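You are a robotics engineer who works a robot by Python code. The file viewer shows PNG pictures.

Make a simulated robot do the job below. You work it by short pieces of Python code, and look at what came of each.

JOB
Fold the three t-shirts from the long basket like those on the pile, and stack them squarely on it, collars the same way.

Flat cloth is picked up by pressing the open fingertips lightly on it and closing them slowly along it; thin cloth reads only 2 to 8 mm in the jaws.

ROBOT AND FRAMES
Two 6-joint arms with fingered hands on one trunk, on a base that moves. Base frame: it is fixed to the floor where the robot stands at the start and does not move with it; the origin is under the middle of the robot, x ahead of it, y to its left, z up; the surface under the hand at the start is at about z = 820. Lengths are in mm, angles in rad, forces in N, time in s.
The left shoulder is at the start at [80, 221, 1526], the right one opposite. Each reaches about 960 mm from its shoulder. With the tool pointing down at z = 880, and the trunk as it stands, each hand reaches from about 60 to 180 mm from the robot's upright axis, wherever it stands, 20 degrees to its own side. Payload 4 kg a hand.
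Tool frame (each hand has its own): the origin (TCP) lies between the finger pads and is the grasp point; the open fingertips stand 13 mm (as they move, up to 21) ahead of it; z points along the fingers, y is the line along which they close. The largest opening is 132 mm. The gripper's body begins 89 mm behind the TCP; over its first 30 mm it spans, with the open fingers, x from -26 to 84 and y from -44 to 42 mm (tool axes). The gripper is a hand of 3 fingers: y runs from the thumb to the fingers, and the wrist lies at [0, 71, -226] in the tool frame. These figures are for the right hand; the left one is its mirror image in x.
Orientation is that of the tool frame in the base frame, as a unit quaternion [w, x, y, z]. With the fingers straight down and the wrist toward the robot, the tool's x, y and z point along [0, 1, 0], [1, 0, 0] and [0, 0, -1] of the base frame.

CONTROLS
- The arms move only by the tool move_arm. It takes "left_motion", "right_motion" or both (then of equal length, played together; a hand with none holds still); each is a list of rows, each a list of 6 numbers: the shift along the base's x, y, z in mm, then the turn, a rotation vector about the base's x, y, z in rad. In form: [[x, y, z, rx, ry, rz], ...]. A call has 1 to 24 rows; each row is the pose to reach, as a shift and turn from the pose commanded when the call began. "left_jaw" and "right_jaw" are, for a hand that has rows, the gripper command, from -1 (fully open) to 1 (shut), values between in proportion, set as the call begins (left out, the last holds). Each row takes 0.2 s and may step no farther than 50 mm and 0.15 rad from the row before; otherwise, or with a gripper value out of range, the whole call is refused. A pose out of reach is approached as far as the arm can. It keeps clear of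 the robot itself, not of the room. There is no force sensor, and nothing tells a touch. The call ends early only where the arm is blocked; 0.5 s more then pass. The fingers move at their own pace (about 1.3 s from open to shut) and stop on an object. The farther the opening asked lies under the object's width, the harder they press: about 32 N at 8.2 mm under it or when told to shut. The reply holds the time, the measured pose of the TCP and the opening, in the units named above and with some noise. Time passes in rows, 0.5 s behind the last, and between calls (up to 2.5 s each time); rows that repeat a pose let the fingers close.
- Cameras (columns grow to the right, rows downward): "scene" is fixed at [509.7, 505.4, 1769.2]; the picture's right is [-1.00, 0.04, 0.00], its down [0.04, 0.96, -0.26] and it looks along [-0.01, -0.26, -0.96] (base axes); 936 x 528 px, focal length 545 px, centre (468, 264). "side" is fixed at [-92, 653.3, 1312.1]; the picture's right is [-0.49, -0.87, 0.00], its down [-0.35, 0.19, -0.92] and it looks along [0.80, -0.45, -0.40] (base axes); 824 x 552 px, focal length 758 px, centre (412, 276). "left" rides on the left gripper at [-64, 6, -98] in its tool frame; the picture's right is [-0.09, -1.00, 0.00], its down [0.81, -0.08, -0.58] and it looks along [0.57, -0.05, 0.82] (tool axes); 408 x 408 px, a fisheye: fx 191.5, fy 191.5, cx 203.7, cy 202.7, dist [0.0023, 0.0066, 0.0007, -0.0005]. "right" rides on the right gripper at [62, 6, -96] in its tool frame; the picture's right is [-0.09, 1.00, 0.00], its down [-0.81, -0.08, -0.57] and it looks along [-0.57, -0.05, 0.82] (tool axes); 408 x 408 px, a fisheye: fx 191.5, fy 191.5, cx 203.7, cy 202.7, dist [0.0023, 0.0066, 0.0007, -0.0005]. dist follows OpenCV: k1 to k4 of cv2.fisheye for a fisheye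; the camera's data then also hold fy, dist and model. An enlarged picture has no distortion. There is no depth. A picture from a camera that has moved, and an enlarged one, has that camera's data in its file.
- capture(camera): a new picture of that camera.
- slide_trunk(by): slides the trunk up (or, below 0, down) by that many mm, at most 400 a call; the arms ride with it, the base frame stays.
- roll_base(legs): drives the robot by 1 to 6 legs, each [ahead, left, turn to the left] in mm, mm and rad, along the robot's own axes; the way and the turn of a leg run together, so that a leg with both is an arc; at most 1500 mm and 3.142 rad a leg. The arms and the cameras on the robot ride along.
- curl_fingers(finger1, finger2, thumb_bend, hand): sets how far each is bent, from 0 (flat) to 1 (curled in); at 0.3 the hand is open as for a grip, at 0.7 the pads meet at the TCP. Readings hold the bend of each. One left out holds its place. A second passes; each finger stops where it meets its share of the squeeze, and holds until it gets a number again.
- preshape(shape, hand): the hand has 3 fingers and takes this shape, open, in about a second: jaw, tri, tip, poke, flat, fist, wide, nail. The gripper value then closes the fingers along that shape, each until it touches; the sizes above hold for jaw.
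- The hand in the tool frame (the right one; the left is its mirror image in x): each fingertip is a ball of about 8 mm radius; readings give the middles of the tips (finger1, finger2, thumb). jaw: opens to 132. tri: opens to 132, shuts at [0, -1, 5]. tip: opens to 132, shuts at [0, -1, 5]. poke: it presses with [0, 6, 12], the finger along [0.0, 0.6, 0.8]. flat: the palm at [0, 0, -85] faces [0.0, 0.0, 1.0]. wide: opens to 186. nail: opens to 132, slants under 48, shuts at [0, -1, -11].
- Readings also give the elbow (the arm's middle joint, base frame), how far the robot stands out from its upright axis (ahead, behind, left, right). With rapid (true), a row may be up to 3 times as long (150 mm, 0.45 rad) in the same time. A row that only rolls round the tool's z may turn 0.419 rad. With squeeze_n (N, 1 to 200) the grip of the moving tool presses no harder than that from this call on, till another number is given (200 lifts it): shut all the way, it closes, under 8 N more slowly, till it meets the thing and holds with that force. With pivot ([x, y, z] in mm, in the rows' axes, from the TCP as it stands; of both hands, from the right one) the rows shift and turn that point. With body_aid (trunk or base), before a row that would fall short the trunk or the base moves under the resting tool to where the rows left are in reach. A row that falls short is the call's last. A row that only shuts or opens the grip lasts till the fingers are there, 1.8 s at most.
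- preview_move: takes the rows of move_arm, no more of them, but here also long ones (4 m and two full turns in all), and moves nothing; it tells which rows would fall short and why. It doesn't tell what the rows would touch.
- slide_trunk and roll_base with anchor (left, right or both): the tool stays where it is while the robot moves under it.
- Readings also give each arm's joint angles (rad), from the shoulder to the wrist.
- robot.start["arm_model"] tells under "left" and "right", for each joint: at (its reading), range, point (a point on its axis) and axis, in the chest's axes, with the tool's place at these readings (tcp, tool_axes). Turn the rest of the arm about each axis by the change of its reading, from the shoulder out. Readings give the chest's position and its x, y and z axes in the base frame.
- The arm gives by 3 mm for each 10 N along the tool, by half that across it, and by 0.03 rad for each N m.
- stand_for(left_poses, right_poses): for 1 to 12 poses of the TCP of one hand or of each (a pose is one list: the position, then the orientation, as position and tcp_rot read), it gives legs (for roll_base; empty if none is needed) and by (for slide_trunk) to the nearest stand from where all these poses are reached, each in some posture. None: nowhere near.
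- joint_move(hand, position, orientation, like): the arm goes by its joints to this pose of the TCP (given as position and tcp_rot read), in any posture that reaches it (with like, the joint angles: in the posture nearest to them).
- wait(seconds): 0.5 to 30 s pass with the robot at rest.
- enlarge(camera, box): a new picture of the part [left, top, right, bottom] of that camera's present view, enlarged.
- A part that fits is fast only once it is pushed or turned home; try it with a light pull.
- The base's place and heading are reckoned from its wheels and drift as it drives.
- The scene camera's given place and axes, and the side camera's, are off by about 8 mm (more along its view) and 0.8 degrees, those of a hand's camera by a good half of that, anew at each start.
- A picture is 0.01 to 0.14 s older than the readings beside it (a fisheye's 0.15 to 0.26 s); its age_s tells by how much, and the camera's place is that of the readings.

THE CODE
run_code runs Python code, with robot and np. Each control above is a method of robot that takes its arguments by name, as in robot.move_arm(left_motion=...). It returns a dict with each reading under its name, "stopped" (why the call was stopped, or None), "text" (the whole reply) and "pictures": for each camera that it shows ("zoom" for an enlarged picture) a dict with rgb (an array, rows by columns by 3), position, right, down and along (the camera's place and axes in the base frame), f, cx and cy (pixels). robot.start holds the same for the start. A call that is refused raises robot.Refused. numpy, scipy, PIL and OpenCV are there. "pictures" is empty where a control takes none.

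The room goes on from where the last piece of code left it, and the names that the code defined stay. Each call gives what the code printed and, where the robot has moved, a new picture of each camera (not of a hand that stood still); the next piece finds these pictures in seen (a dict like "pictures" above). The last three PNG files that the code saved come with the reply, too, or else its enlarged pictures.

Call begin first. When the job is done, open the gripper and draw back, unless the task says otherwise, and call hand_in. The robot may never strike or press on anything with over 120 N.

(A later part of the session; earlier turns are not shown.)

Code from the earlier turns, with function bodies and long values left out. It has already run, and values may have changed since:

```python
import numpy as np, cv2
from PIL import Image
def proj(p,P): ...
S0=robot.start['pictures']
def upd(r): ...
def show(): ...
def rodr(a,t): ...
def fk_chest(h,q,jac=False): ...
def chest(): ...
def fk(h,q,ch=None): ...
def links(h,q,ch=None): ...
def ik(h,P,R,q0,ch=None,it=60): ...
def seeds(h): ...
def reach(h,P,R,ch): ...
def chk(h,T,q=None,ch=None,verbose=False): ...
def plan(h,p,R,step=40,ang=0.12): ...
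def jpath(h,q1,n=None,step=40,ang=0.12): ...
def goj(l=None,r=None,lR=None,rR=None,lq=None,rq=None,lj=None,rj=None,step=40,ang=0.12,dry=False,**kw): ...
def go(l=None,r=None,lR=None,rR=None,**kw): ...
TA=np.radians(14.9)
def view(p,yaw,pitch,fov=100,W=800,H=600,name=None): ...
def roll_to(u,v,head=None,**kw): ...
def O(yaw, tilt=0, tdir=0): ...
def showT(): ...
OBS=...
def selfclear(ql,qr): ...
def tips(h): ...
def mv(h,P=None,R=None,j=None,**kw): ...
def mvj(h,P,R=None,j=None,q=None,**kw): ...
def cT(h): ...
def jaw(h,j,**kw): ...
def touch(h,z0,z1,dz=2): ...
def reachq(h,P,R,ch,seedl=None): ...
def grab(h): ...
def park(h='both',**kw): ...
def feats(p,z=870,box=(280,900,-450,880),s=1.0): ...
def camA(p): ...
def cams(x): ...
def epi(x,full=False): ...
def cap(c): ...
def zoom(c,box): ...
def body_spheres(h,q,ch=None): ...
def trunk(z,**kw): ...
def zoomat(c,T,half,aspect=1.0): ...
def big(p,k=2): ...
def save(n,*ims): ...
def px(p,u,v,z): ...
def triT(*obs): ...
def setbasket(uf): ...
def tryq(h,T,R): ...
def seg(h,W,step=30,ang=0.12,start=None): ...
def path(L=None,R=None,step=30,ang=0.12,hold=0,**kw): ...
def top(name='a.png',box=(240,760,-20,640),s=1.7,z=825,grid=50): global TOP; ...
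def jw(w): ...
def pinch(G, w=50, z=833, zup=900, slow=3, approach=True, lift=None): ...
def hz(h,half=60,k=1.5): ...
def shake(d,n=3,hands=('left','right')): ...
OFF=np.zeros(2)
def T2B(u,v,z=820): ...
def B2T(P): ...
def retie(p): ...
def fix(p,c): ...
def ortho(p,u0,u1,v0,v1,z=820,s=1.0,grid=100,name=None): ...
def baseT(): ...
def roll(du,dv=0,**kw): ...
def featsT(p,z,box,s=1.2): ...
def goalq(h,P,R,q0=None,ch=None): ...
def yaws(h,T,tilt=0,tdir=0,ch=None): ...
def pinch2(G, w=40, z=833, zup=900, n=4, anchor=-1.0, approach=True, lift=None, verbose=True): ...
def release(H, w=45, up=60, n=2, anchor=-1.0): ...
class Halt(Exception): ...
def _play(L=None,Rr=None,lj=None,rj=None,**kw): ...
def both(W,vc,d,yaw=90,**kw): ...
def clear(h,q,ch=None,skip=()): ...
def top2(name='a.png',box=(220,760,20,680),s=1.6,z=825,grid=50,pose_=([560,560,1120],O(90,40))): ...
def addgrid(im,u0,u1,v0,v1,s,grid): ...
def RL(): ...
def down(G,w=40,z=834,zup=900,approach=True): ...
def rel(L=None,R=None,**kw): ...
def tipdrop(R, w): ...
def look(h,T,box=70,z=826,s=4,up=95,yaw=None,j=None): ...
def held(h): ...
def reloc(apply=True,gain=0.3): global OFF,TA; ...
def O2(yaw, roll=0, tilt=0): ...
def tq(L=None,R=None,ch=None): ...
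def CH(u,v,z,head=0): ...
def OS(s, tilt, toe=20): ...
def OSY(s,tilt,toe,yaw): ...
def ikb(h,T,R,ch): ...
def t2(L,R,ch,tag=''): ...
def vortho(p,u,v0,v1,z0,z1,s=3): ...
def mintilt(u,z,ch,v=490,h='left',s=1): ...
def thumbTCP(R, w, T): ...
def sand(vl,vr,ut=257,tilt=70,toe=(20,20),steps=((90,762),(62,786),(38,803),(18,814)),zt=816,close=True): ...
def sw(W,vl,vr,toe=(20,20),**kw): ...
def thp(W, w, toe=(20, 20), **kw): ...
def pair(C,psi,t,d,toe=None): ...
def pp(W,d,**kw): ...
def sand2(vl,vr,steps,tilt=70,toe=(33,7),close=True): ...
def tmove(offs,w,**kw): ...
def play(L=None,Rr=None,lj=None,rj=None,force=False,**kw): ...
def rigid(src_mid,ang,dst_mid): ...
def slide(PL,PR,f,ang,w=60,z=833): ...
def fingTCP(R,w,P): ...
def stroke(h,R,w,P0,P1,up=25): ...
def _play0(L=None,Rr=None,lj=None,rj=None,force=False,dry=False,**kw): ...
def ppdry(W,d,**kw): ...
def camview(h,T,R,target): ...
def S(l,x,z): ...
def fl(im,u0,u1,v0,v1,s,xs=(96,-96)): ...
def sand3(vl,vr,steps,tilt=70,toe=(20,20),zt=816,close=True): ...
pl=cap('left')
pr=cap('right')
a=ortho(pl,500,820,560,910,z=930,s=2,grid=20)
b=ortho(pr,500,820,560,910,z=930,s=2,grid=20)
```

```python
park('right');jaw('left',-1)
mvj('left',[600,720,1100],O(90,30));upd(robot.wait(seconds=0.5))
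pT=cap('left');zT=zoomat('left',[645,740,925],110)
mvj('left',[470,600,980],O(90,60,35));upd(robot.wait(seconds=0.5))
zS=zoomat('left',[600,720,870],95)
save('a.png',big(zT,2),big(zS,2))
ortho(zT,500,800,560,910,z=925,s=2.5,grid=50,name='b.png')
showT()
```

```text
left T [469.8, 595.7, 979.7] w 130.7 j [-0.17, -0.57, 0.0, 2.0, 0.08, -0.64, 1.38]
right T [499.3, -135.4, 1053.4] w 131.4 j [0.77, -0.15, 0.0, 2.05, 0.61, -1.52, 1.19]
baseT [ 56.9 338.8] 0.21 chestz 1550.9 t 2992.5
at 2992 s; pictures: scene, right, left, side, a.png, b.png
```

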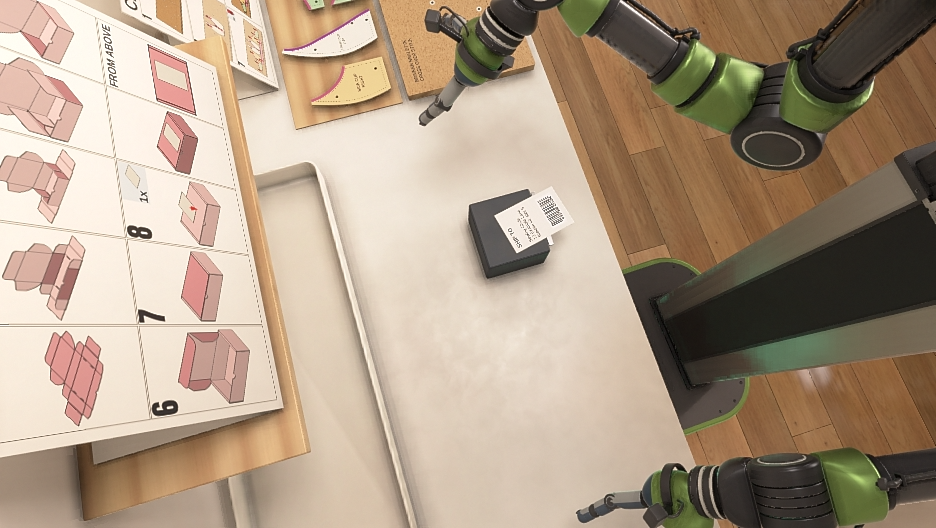

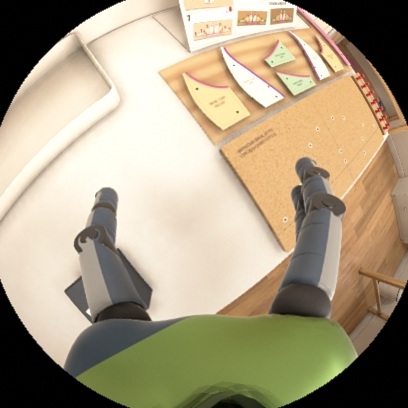

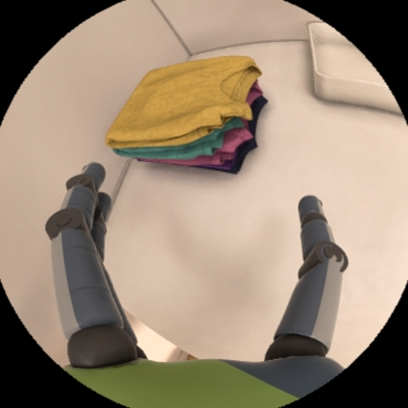

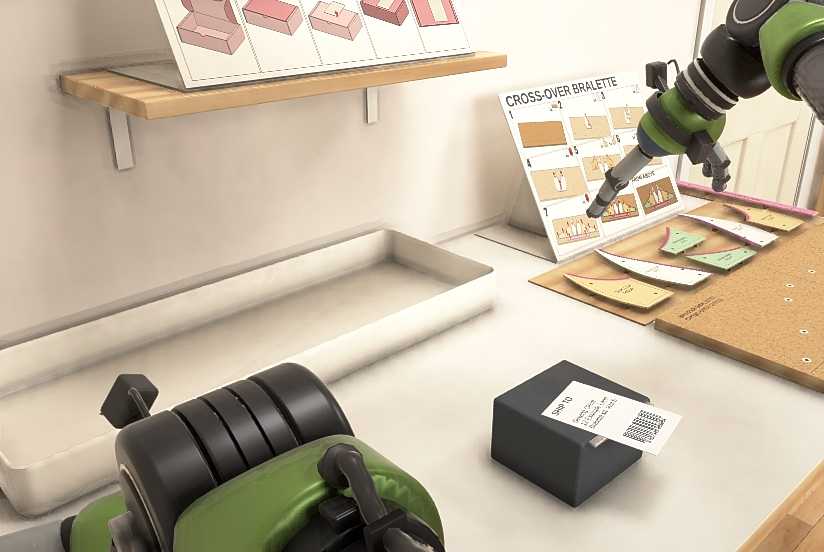

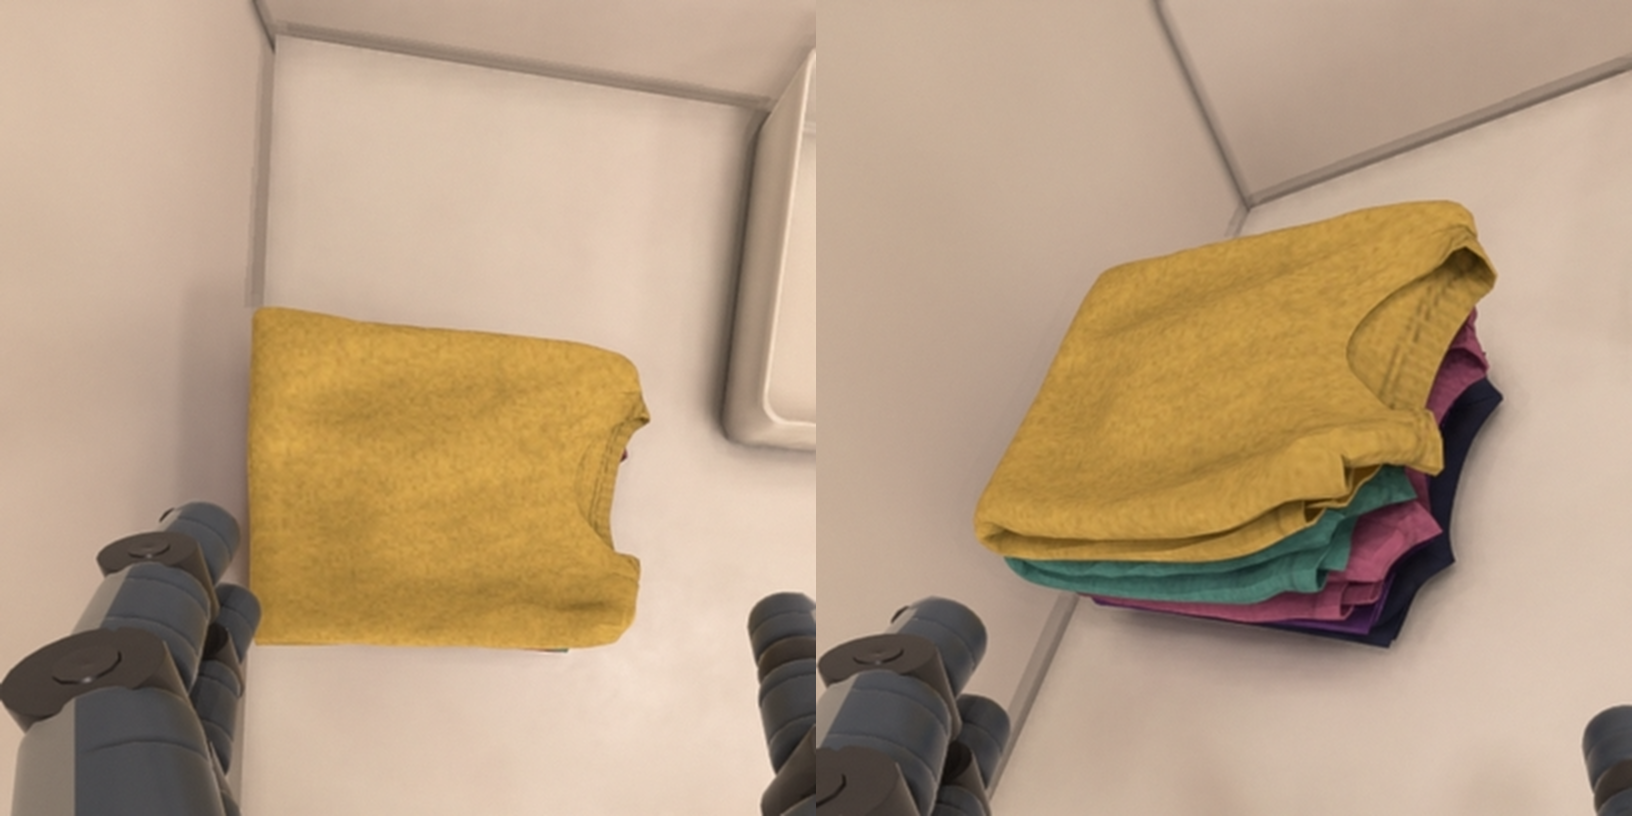

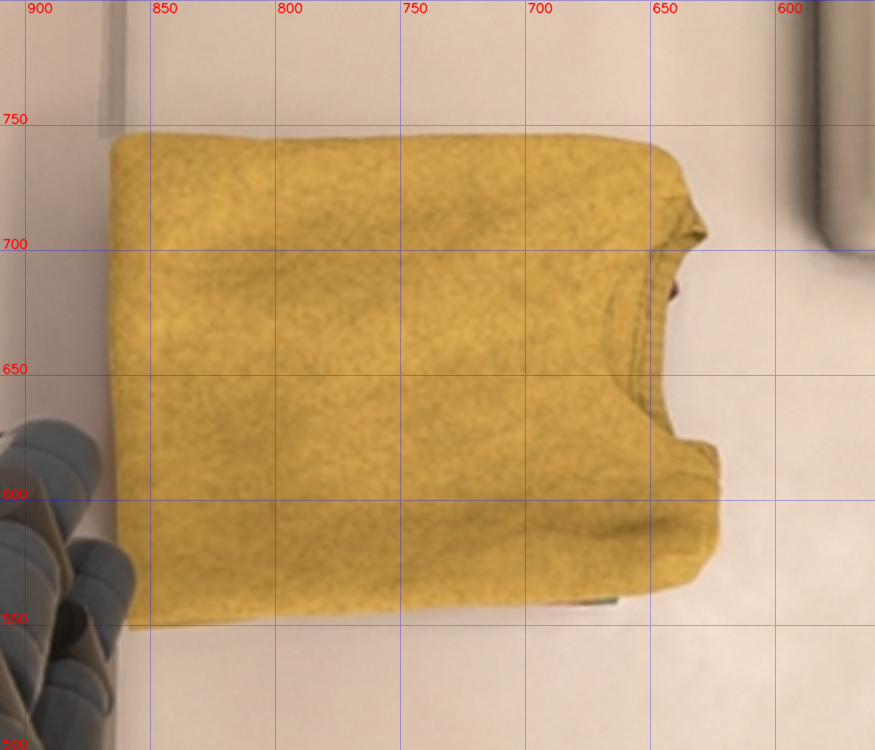

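```python
ims=[];V=[]
for P,R in (([460,730,905],O(90,75,0)),([470,640,905],O(90,75,20))):
    q,e,m=goalq('left',T2B(*P),R);print(e,m,clear('left',q))
    try:
        mvj('left',P,R);upd(robot.wait(seconds=0.5))
        z=zoomat('left',[560,735,875],105);V.append(z);ims.append(big(z,2))
    except Exception as ex: print(ex)
if ims: save('a.png',*ims)
showT()
```

```text
3.7196514597249504e-05 0.3076230370517774 (43, 'wrist', 'lwall')
left finger would press into the table at [444. 583. 818.]
2.3175224512280316e-05 0.68169338994043 (16, 'elbow', 'column')
preview (chunk 0): left hand would fall short: row 7, 8, 9 (row 7: the arm would meet the robot's body; short by 6.0 mm and 0.07 rad; no clear posture reaches the last pose from here; it does with the base 100.0 mm ahead and 0.0 to the left; it does with the tool turned by [-0.105, 0.052, -0.244] rad about the base axes; with body_aid the robot lo
left T [469.8, 595.7, 979.7] w 130.7 j [-0.17, -0.57, 0.0, 2.0, 0.08, -0.64, 1.38]
right T [499.3, -135.4, 1053.4] w 131.4 j [0.77, -0.15, 0.0, 2.05, 0.61, -1.52, 1.19]
baseT [ 56.9 338.8] 0.21 chestz 1550.9 t 2992.5
at 2992 s; pictures: scene, side
```

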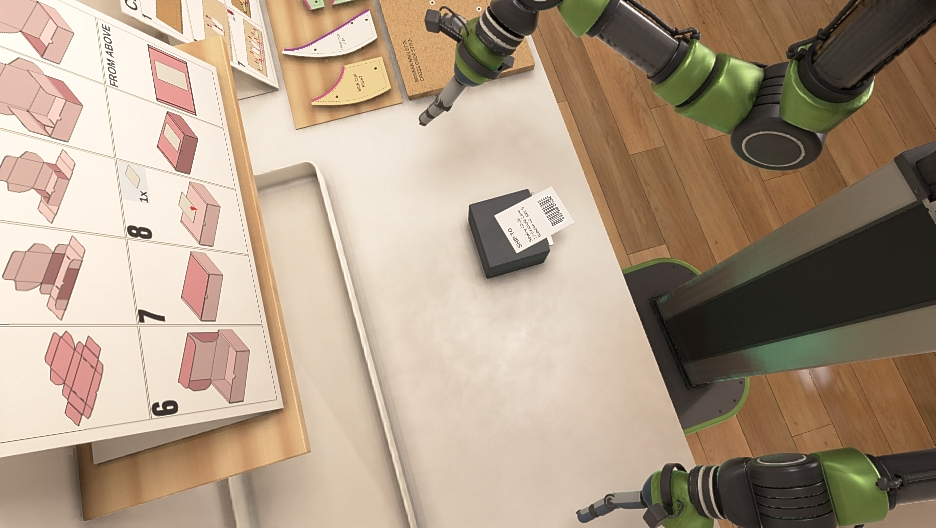

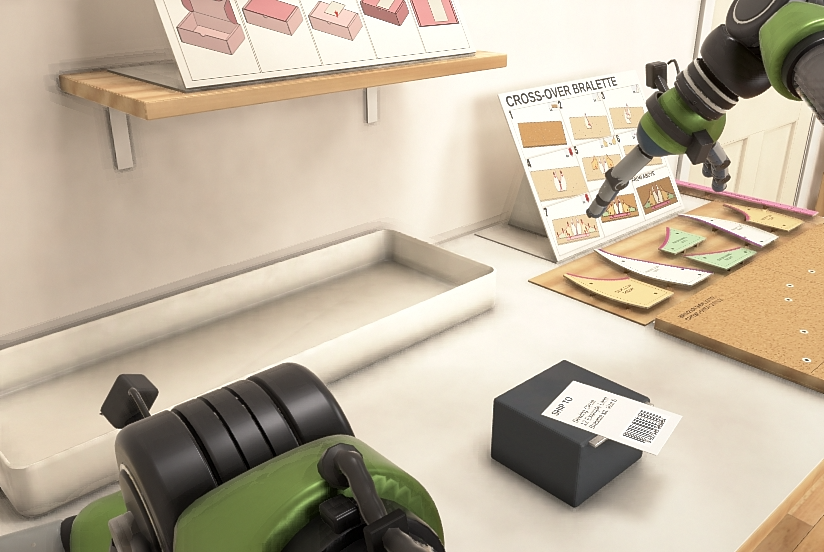

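```python
ims=[];V=[]
mv('left',[470,720,980],O(90,60,0),step=25)
mv('left',[470,725,915],O(90,68,0),step=20);upd(robot.wait(seconds=0.5))
z=zoomat('left',[560,735,875],115);V.append(z);ims.append(big(z,2))
mv('left',[470,720,990],O(90,60,0),step=25)
save('a.png',*ims)
ortho_=None
# front-plane rectification at u=555
def front(p,u,v0,v1,z0,z1,s=3):
    W=int((v1-v0)*s);H=int((z1-z0)*s)
    Vv,Z=np.meshgrid(v1-(np.arange(W)+.5)/s,z1-(np.arange(H)+.5)/s)
    U=np.full_like(Vv,u)
    P=np.stack([U*np.cos(TA)-Vv*np.sin(TA)+OFF[0],U*np.sin(TA)+Vv*np.cos(TA)+OFF[1],Z],-1)
    m=proj(p,P).astype(np.float32)
    im=cv2.remap(np.ascontiguousarray(p['rgb']),m[...,0],m[...,1],cv2.INTER_CUBIC)
    for v in range(int(np.ceil(v0/50)*50),int(v1),50):
        x=int((v1-v)*s);cv2.line(im,(x,0),(x,H),(0,0,255),1);cv2.putText(im,str(v),(x+2,12),0,.45,(255,0,0),1)
    for zz in range(820,int(z1),20):
        y=int((z1-zz)*s);cv2.line(im,(0,y),(20,y),(255,0,0),1);cv2.putText(im,str(zz),(22,y+4),0,.4,(255,0,0),1)
    return im
Image.fromarray(front(z,556,570,910,800,970)).save('b.png')
showT()
```

```text
Traceback (most recent call last):
  File "code7", line 22, in go
    return _go(l,r,lR,rR,**kw)
  File "code3", line 53, in go
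    return play(interp(*T['left'],n) if 'left' in T else None, interp(*T['right'],n) if 'right' in T else None,lj,rj,**kw)
  File "code137", line 13, in play
    return _play0(L,Rr,lj,rj,force=force,**kw)
  File "code217", line 24, in _play0
    return _play(L,Rr,lj,rj,**kw)
Halt: preview (chunk 0): left hand would fall short: row 2, 3, 4, 5, 6 (row 2: the arm would meet the robot's body; short by 6.0 mm and 0.035 rad; another posture of the arm reaches the last pose; with body_aid the robot looks for a place from which the rows are in reach)
left fingertips at the last pose, as now bent (base frame): [[306.0, 854.0, 988.0]
at 2992 s; pictures: scene, side
```

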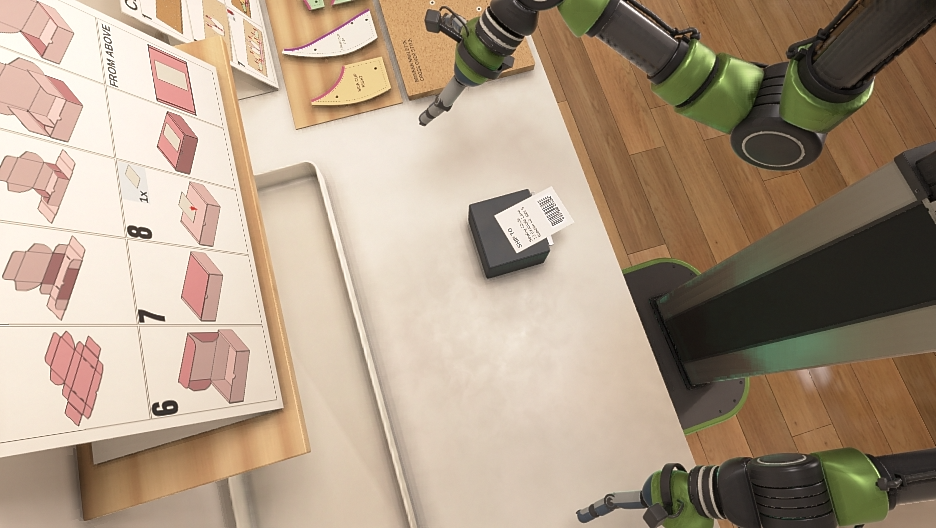

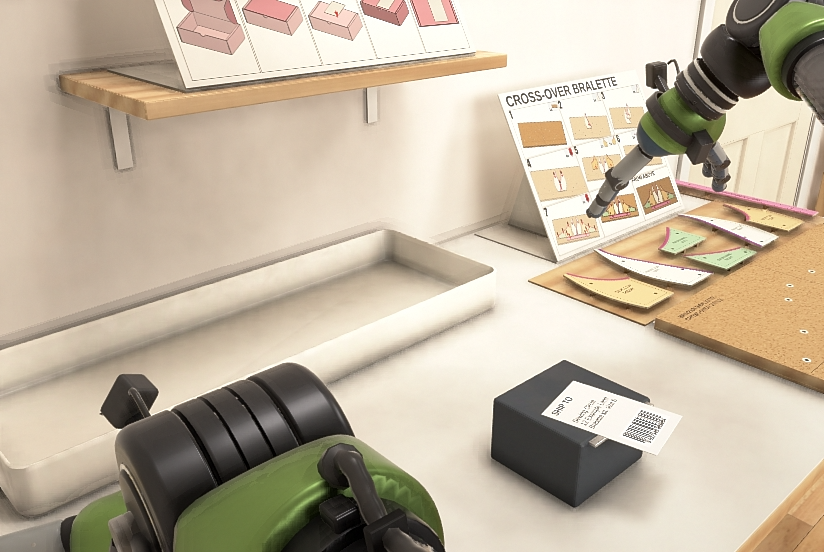

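```python
def front(p,u,v0,v1,z0,z1,s=3):
    W=int((v1-v0)*s);H=int((z1-z0)*s)
    Vv,Z=np.meshgrid(v1-(np.arange(W)+.5)/s,z1-(np.arange(H)+.5)/s)
    U=np.full_like(Vv,u)
    P=np.stack([U*np.cos(TA)-Vv*np.sin(TA)+OFF[0],U*np.sin(TA)+Vv*np.cos(TA)+OFF[1],Z],-1)
    m=proj(p,P).astype(np.float32)
    im=cv2.remap(np.ascontiguousarray(p['rgb']),m[...,0],m[...,1],cv2.INTER_CUBIC)
    for v in range(int(np.ceil(v0/50)*50),int(v1),50):
        x=int((v1-v)*s);cv2.line(im,(x,0),(x,H),(0,0,255),1);cv2.putText(im,str(v),(x+2,12),0,.45,(255,0,0),1)
    for zz in range(820,int(z1),20):
        y=int((z1-zz)*s);cv2.line(im,(0,y),(20,y),(255,0,0),1);cv2.putText(im,str(zz),(22,y+4),0,.4,(255,0,0),1)
    return im
mvj('left',[490,660,1060],O(90,42,10))
mvj('left',[470,730,1000],O(90,55,0))
mv('left',[470,730,925],O(90,64,0),step=20);upd(robot.wait(seconds=0.5))
zF=zoomat('left',[560,735,875],115)
save('a.png',big(zF,2))
Image.fromarray(front(zF,556,570,910,800,970)).save('b.png')
mv('left',[470,730,1020],O(90,50,0),step=25)
showT()
```

```text
left T [469.0, 724.9, 1018.4] w 130.7 j [0.94, -0.27, 0.0, 1.91, 1.05, -1.78, 0.44]
right T [499.7, -135.3, 1053.2] w 131.4 j [0.77, -0.15, 0.0, 2.05, 0.61, -1.52, 1.19]
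baseT [ 56.9 338.8] 0.21 chestz 1550.8 t 2998.6
at 2999 s; pictures: scene, left, side, a.png, b.png
```

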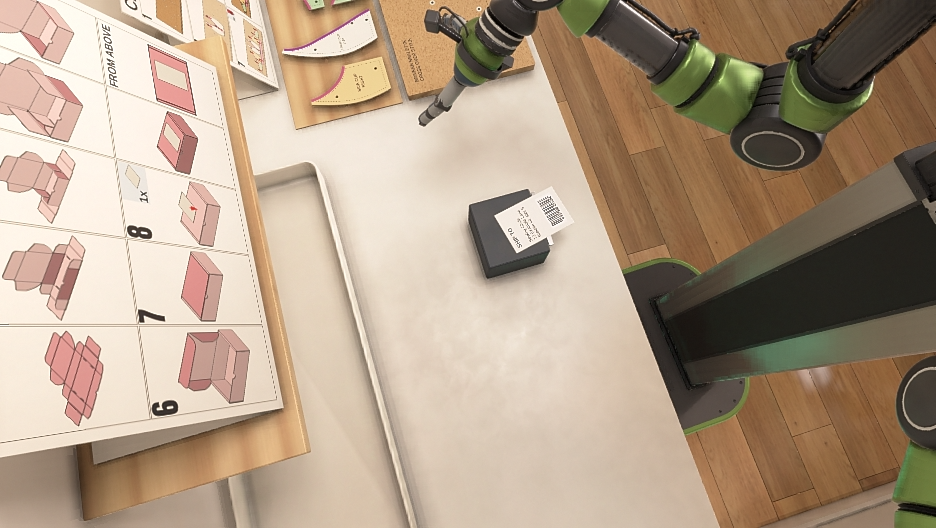

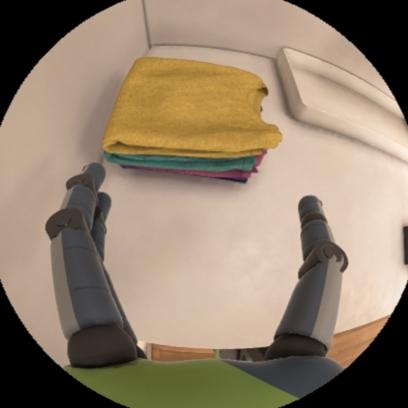

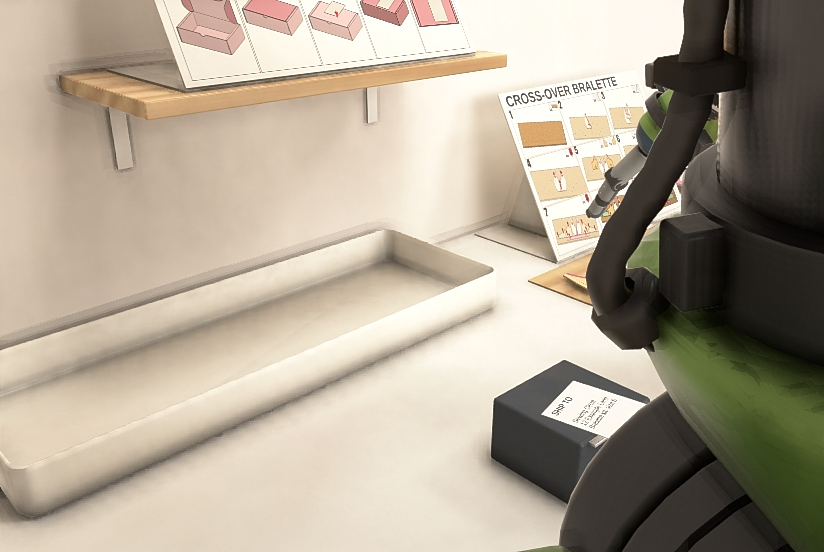

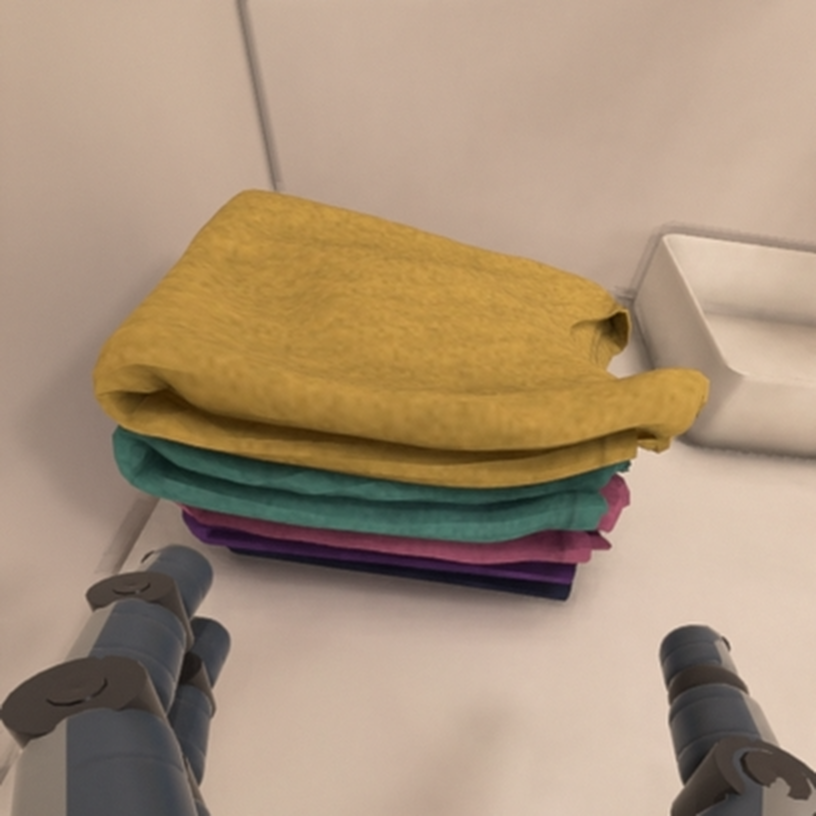

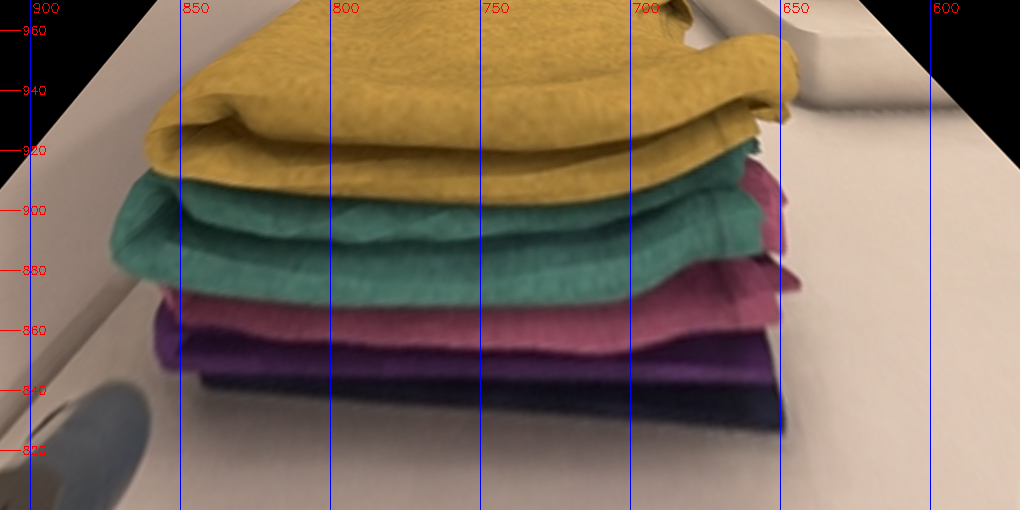

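```python
park('left')
s0=fix(S0['scene'],'scene');s1=cap('scene')
a=ortho(s0,280,1000,-260,640,z=882,s=0.9,grid=100);b=ortho(s1,280,1000,-260,640,z=882,s=0.9,grid=100)
save('a.png',a,b)
print(OBS)
```

```text
{'table': ([265, -900, 760], [990, 920, 819]), 'lwall': ([-2000, 912, 0], [1200, 1200, 2500]), 'bwall': ([990, -2000, 0], [1300, 1200, 2500]), 'shelf': ([765, -530, 1140], [990, 345, 1560]), 'printer': ((305, -15, 820), (505, 160, 905)), 'cork': ([268, -700, 819], [765, -240, 848]), 'bk_f': ([731, -160, 819], [739, 538, 884]), 'bk_b': ([969, -160, 819], [977, 538, 884]), 'bk_l': ([731, 528, 819], [977, 538, 884]), 'bk_r': ([731, -160, 819], [977, -150, 884]), 'label': ([335, 25, 876], [460, 105, 890])}
at 3000 s; pictures: scene, left, side, a.png
```

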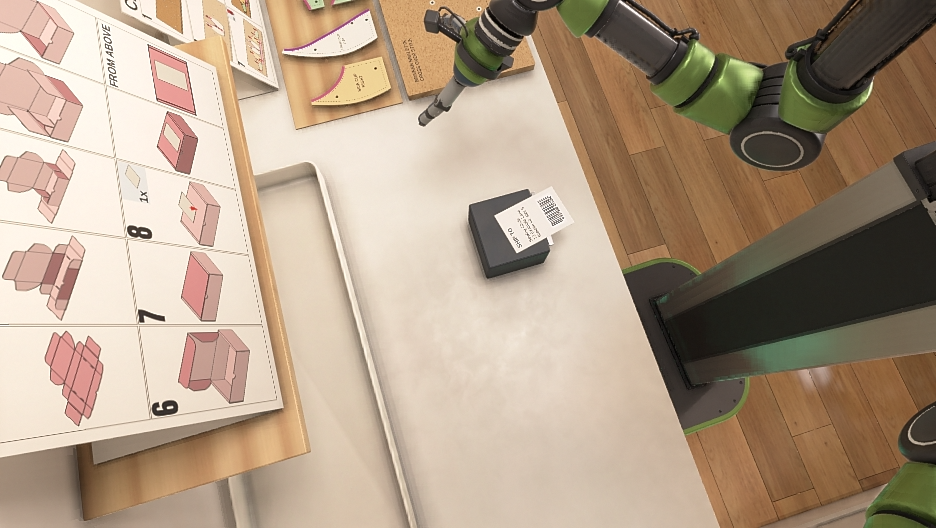

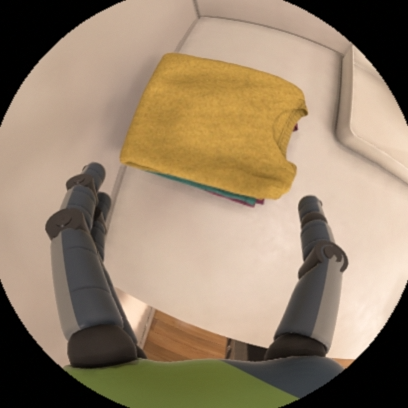

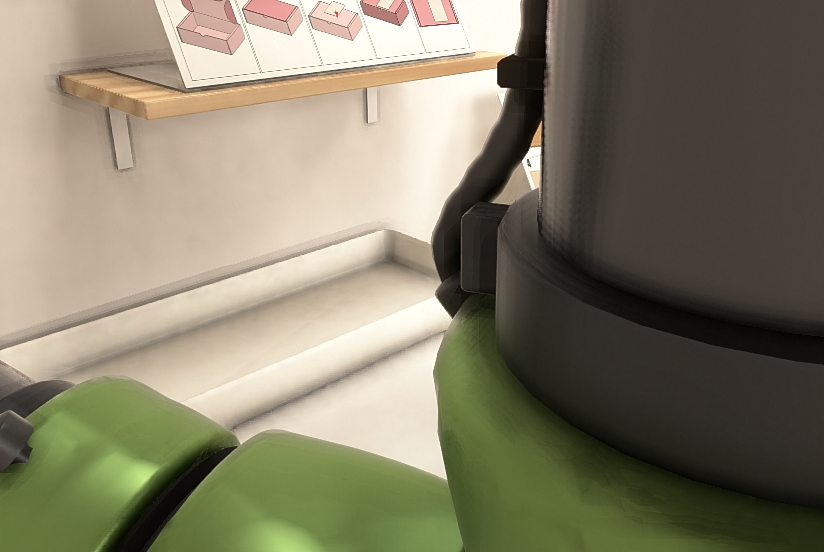

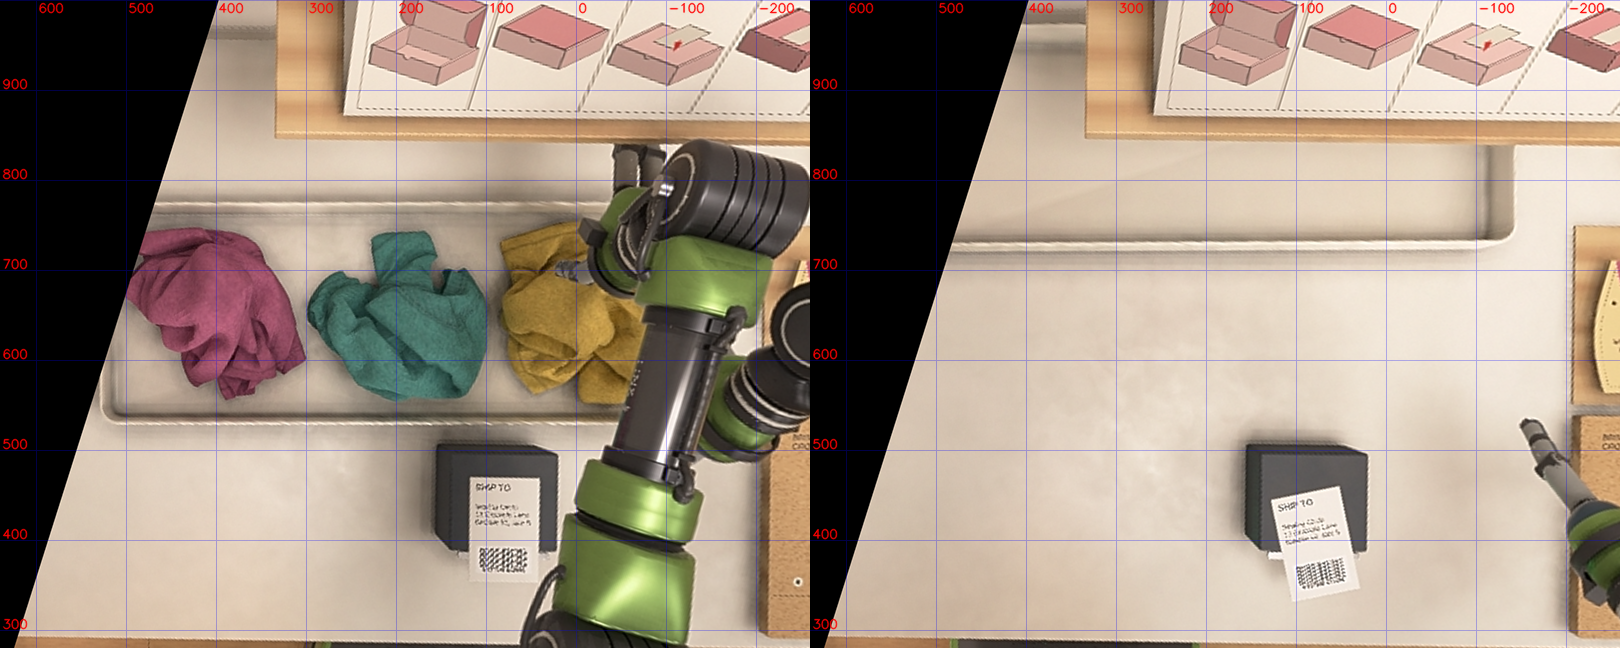

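```python
roll(0,-150);roll(70,0);trunk(1500);showT()
for h,v,y in(('left',430,90),('right',-70,-90)):
    for u,z in((775,950),(775,858),(560,858),(560,950)):
        for t in(20,):
            q,e,m=goalq(h,T2B(u,v,z),O(y,t));print(h,u,z,t,round(e,4),round(m,2),clear(h,q))
```

```text
left T [619.5, 554.3, 1001.6] w 130.7 j [0.41, -0.17, 0.0, 2.07, 0.59, -1.5, 1.2]
right T [573.7, -279.3, 1002.5] w 131.4 j [0.77, -0.15, 0.0, 2.06, 0.61, -1.52, 1.19]
baseT [130.  193.3] 0.205 chestz 1500.6 t 3005.5
left 775 950 20 0.0005 0.5 (55, 'tip', 'bk_l')
left 775 858 20 0.0003 0.71 (6, 'knuckle', 'bk_f')
left 560 858 20 0.0 0.54 (70, 'fing', 'table')
left 560 950 20 0.0 0.35 (162, 'fing', 'table')
right 775 950 20 0.0 0.45 (-1, 'wrist', 'shelf')
right 775 858 20 0.0005 0.66 (-6, 'tip', 'bk_r')
right 560 858 20 0.0006 0.46 (19, 'knuckle', 'printer')
right 560 950 20 0.0002 0.27 (58, 'tip', 'printer')
at 3006 s; pictures: scene, right, left, side
```

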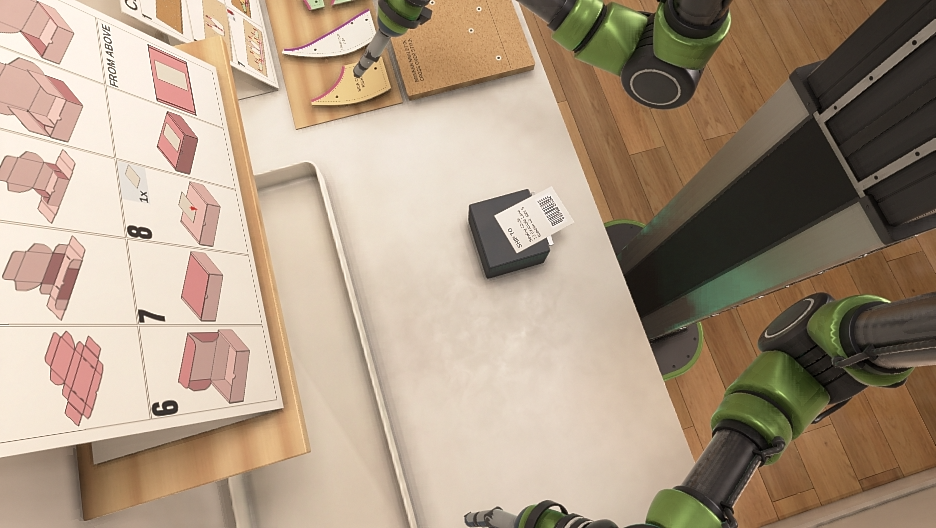

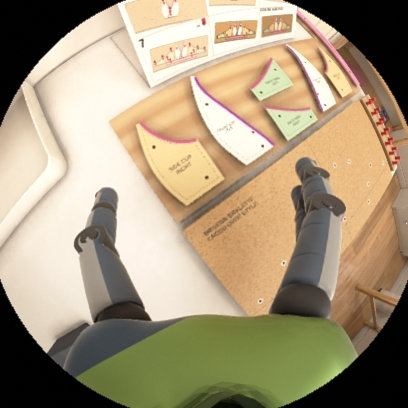

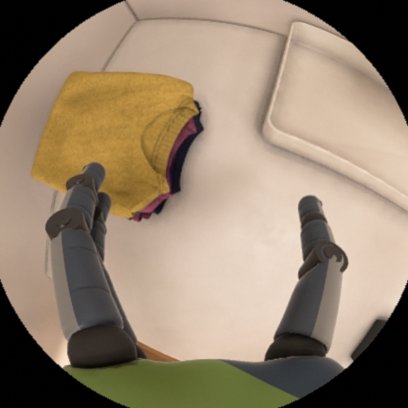

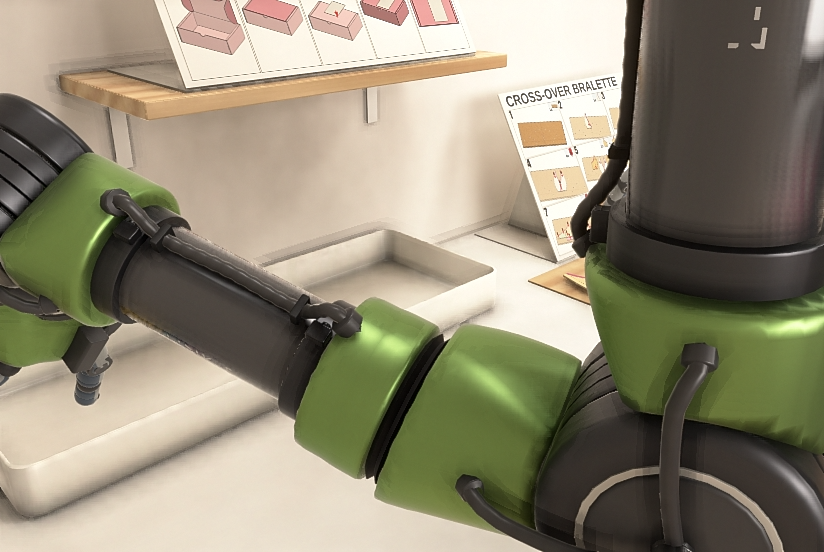

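```python
goj(l=T2B(660,430,980),lR=O(90,32),r=T2B(660,-45,980),rR=O(-90,32),lj=0.9,rj=0.9)
upd(robot.wait(seconds=0.5))
for h,v,y in(('left',430,90),('right',-45,-90)):
    for u,z,t in((720,925,32),(790,915,32),(795,862,32),(700,862,22),(570,862,22),(590,950,22)):
        q,e,m=goalq(h,T2B(u,v,z),O(y,t));print(h,u,z,t,round(e,4),round(m,2),clear(h,q))
showT()
pl=cap('left');pr=cap('right')
save('a.png',ortho(pl,650,900,280,620,z=882,s=2,grid=50),ortho(pr,650,900,-220,120,z=882,s=2,grid=50))
```

```text
left 720 925 32 0.0003 0.65 (27, 'tip', 'bk_f')
left 790 915 32 0.0001 0.73 (48, 'tip', 'bk_f')
left 795 862 32 0.0 0.85 (13, 'fing', 'bk_f')
left 700 862 22 0.0 0.64 (17, 'tip', 'bk_f')
left 570 862 22 0.0 0.56 (74, 'fing', 'table')
left 590 950 22 0.0001 0.39 (141, 'tip', 'bk_f')
right 720 925 32 0.0005 0.64 (27, 'tip', 'bk_f')
right 790 915 32 0.0001 0.71 (32, 'wrist', 'shelf')
right 795 862 32 0.0 0.83 (13, 'fing', 'bk_f')
right 700 862 22 0.0 0.62 (17, 'tip', 'bk_f')
right 570 862 22 0.0 0.55 (28, 'knuckle', 'printer')
right 590 950 22 0.0001 0.37 (86, 'tip', 'printer')
left T [661.3, 428.7, 980.9] w 6.3 j [0.22, -0.1, 0.0, 1.92, 0.81, -1.5, 1.2]
right T [659.3, -47.1, 981.6] w 7.6 j [0.31, -0.12, 0.0, 1.94, 0.83, -1.53, 1.17]
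baseT [129.9 193.4] 0.205 chestz 1500.8 t 3008.9
at 3009 s; pictures: scene, right, left, side, a.png
```

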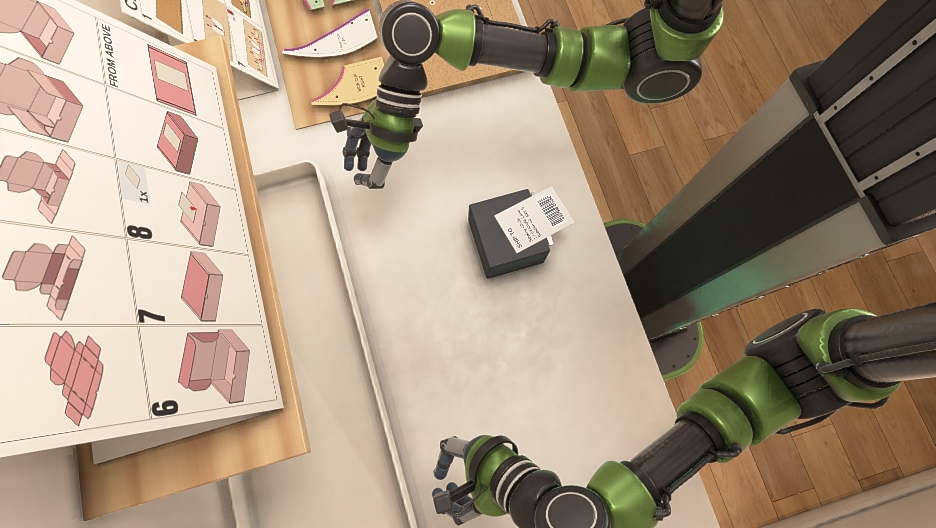

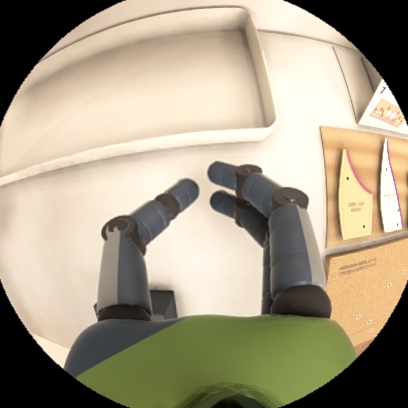

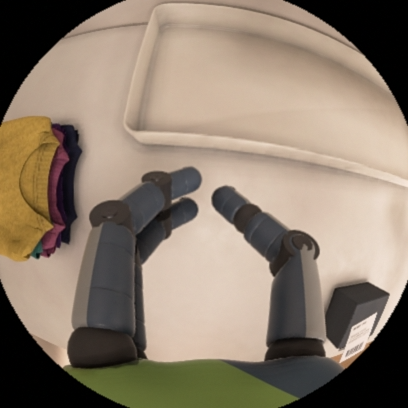

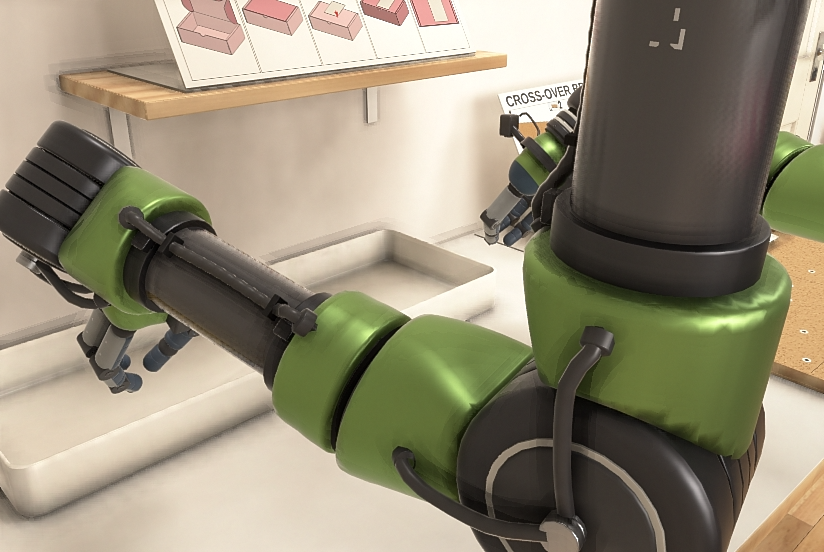

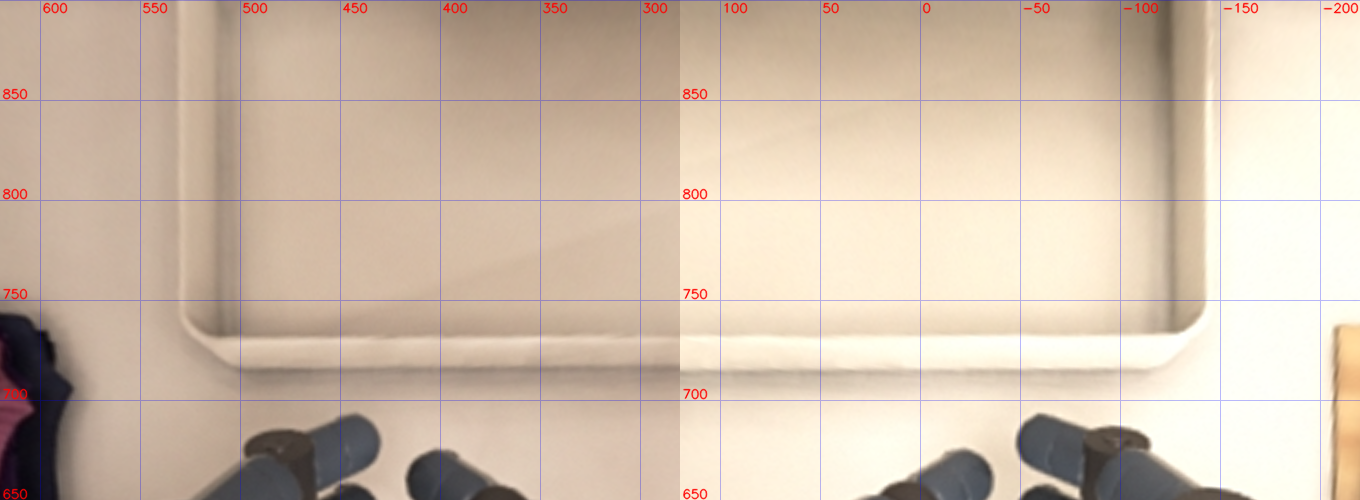

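```python
def bb(u,z,t,step=25,**kw): return path(L=[([u,430,z],O(90,t))],R=[([u,-45,z],O(-90,t))],step=step,**kw)
```

```text
at 3009 s; pictures: none, as the robot has not moved
```

```python
bb(720,928,32);bb(790,915,32);bb(798,862,32,step=15)
showT()
for k in('bk_f','bk_b','bk_l','bk_r'): OBS.pop(k)
bb(770,862,28,step=7);bb(740,862,22,step=8);bb(670,862,22,step=10,hold=1)
showT()
s1=cap('scene')
save('a.png',ortho(s0,450,850,-220,560,z=882,s=1.0,grid=50),ortho(s1,450,850,-220,560,z=882,s=1.0,grid=50))
```

```text
left T [799.5, 428.8, 862.1] w 6.3 j [0.15, 0.3, 0.0, 1.09, 0.87, -1.16, 0.92]
right T [797.5, -48.2, 860.7] w 7.6 j [0.23, 0.27, 0.0, 1.13, 0.88, -1.19, 0.9]
baseT [129.9 193.4] 0.205 chestz 1500.5 t 3013.3
left T [670.6, 429.7, 861.9] w 6.5 j [0.19, 0.02, 0.0, 1.5, 0.78, -1.39, 1.12]
right T [668.4, -46.8, 861.9] w 7.4 j [0.27, 0.0, 0.0, 1.52, 0.78, -1.42, 1.09]
baseT [129.9 193.4] 0.205 chestz 1500.1 t 3018.3
at 3018 s; pictures: scene, right, left, side, a.png
```

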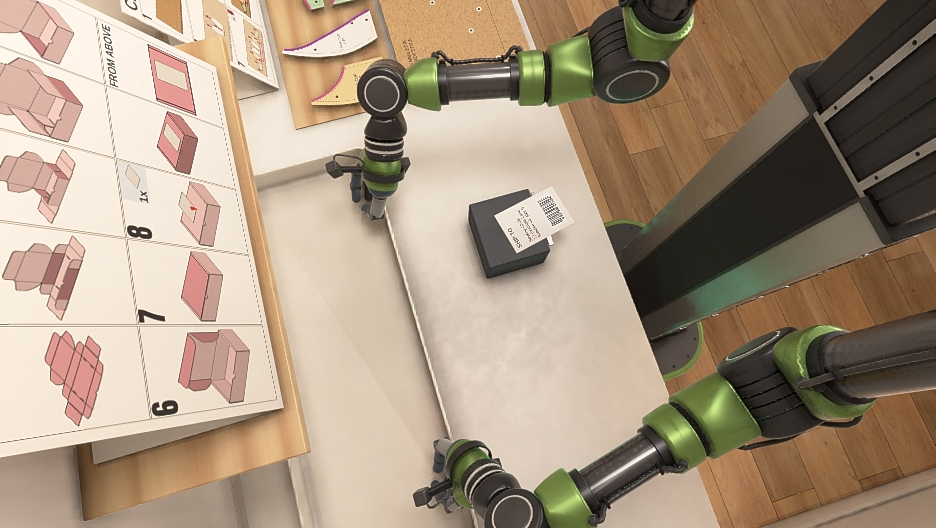

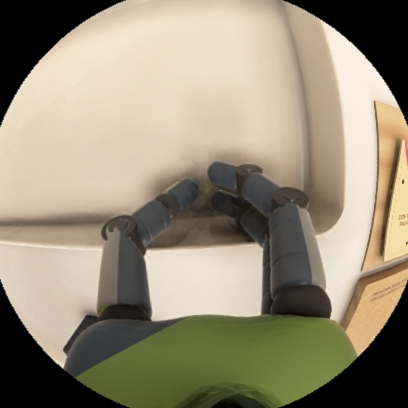

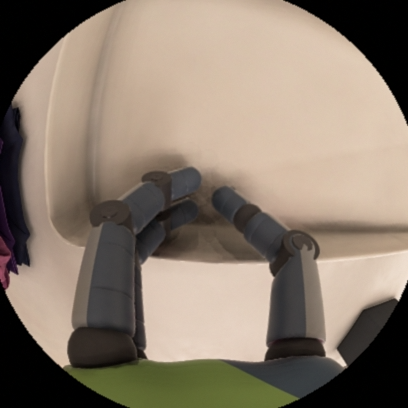

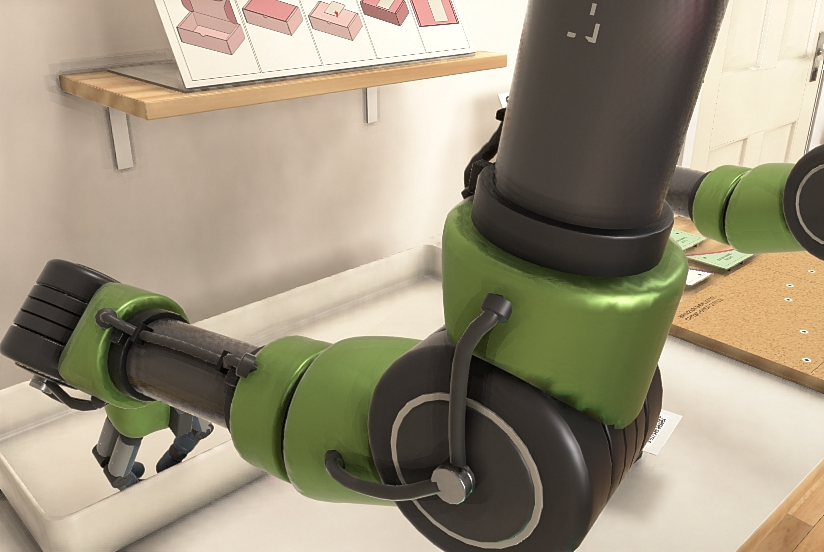

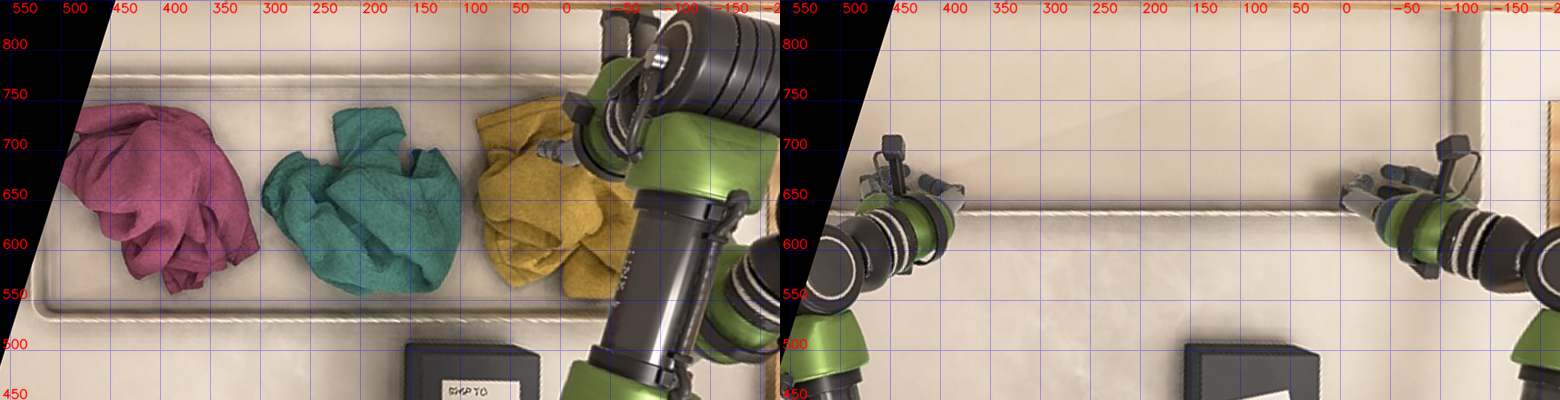

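```python
bb(590,862,22,step=10);bb(566,862,22,step=5,hold=1)
bb(590,864,22,step=12);bb(600,960,25,step=25)
setbasket(533)
s1=cap('scene')
save('a.png',ortho(s0,450,850,-220,560,z=882,s=1.0,grid=50),ortho(s1,450,850,-220,560,z=882,s=1.0,grid=50))
showT()
```

```text
left T [601.0, 428.4, 961.3] w 6.5 j [0.24, -0.19, 0.0, 1.99, 0.78, -1.59, 1.25]
right T [597.6, -47.9, 959.0] w 8.1 j [0.35, -0.21, 0.0, 2.0, 0.8, -1.63, 1.2]
baseT [129.9 193.4] 0.205 chestz 1500.9 t 3024.6
at 3025 s; pictures: scene, right, left, side, a.png
```

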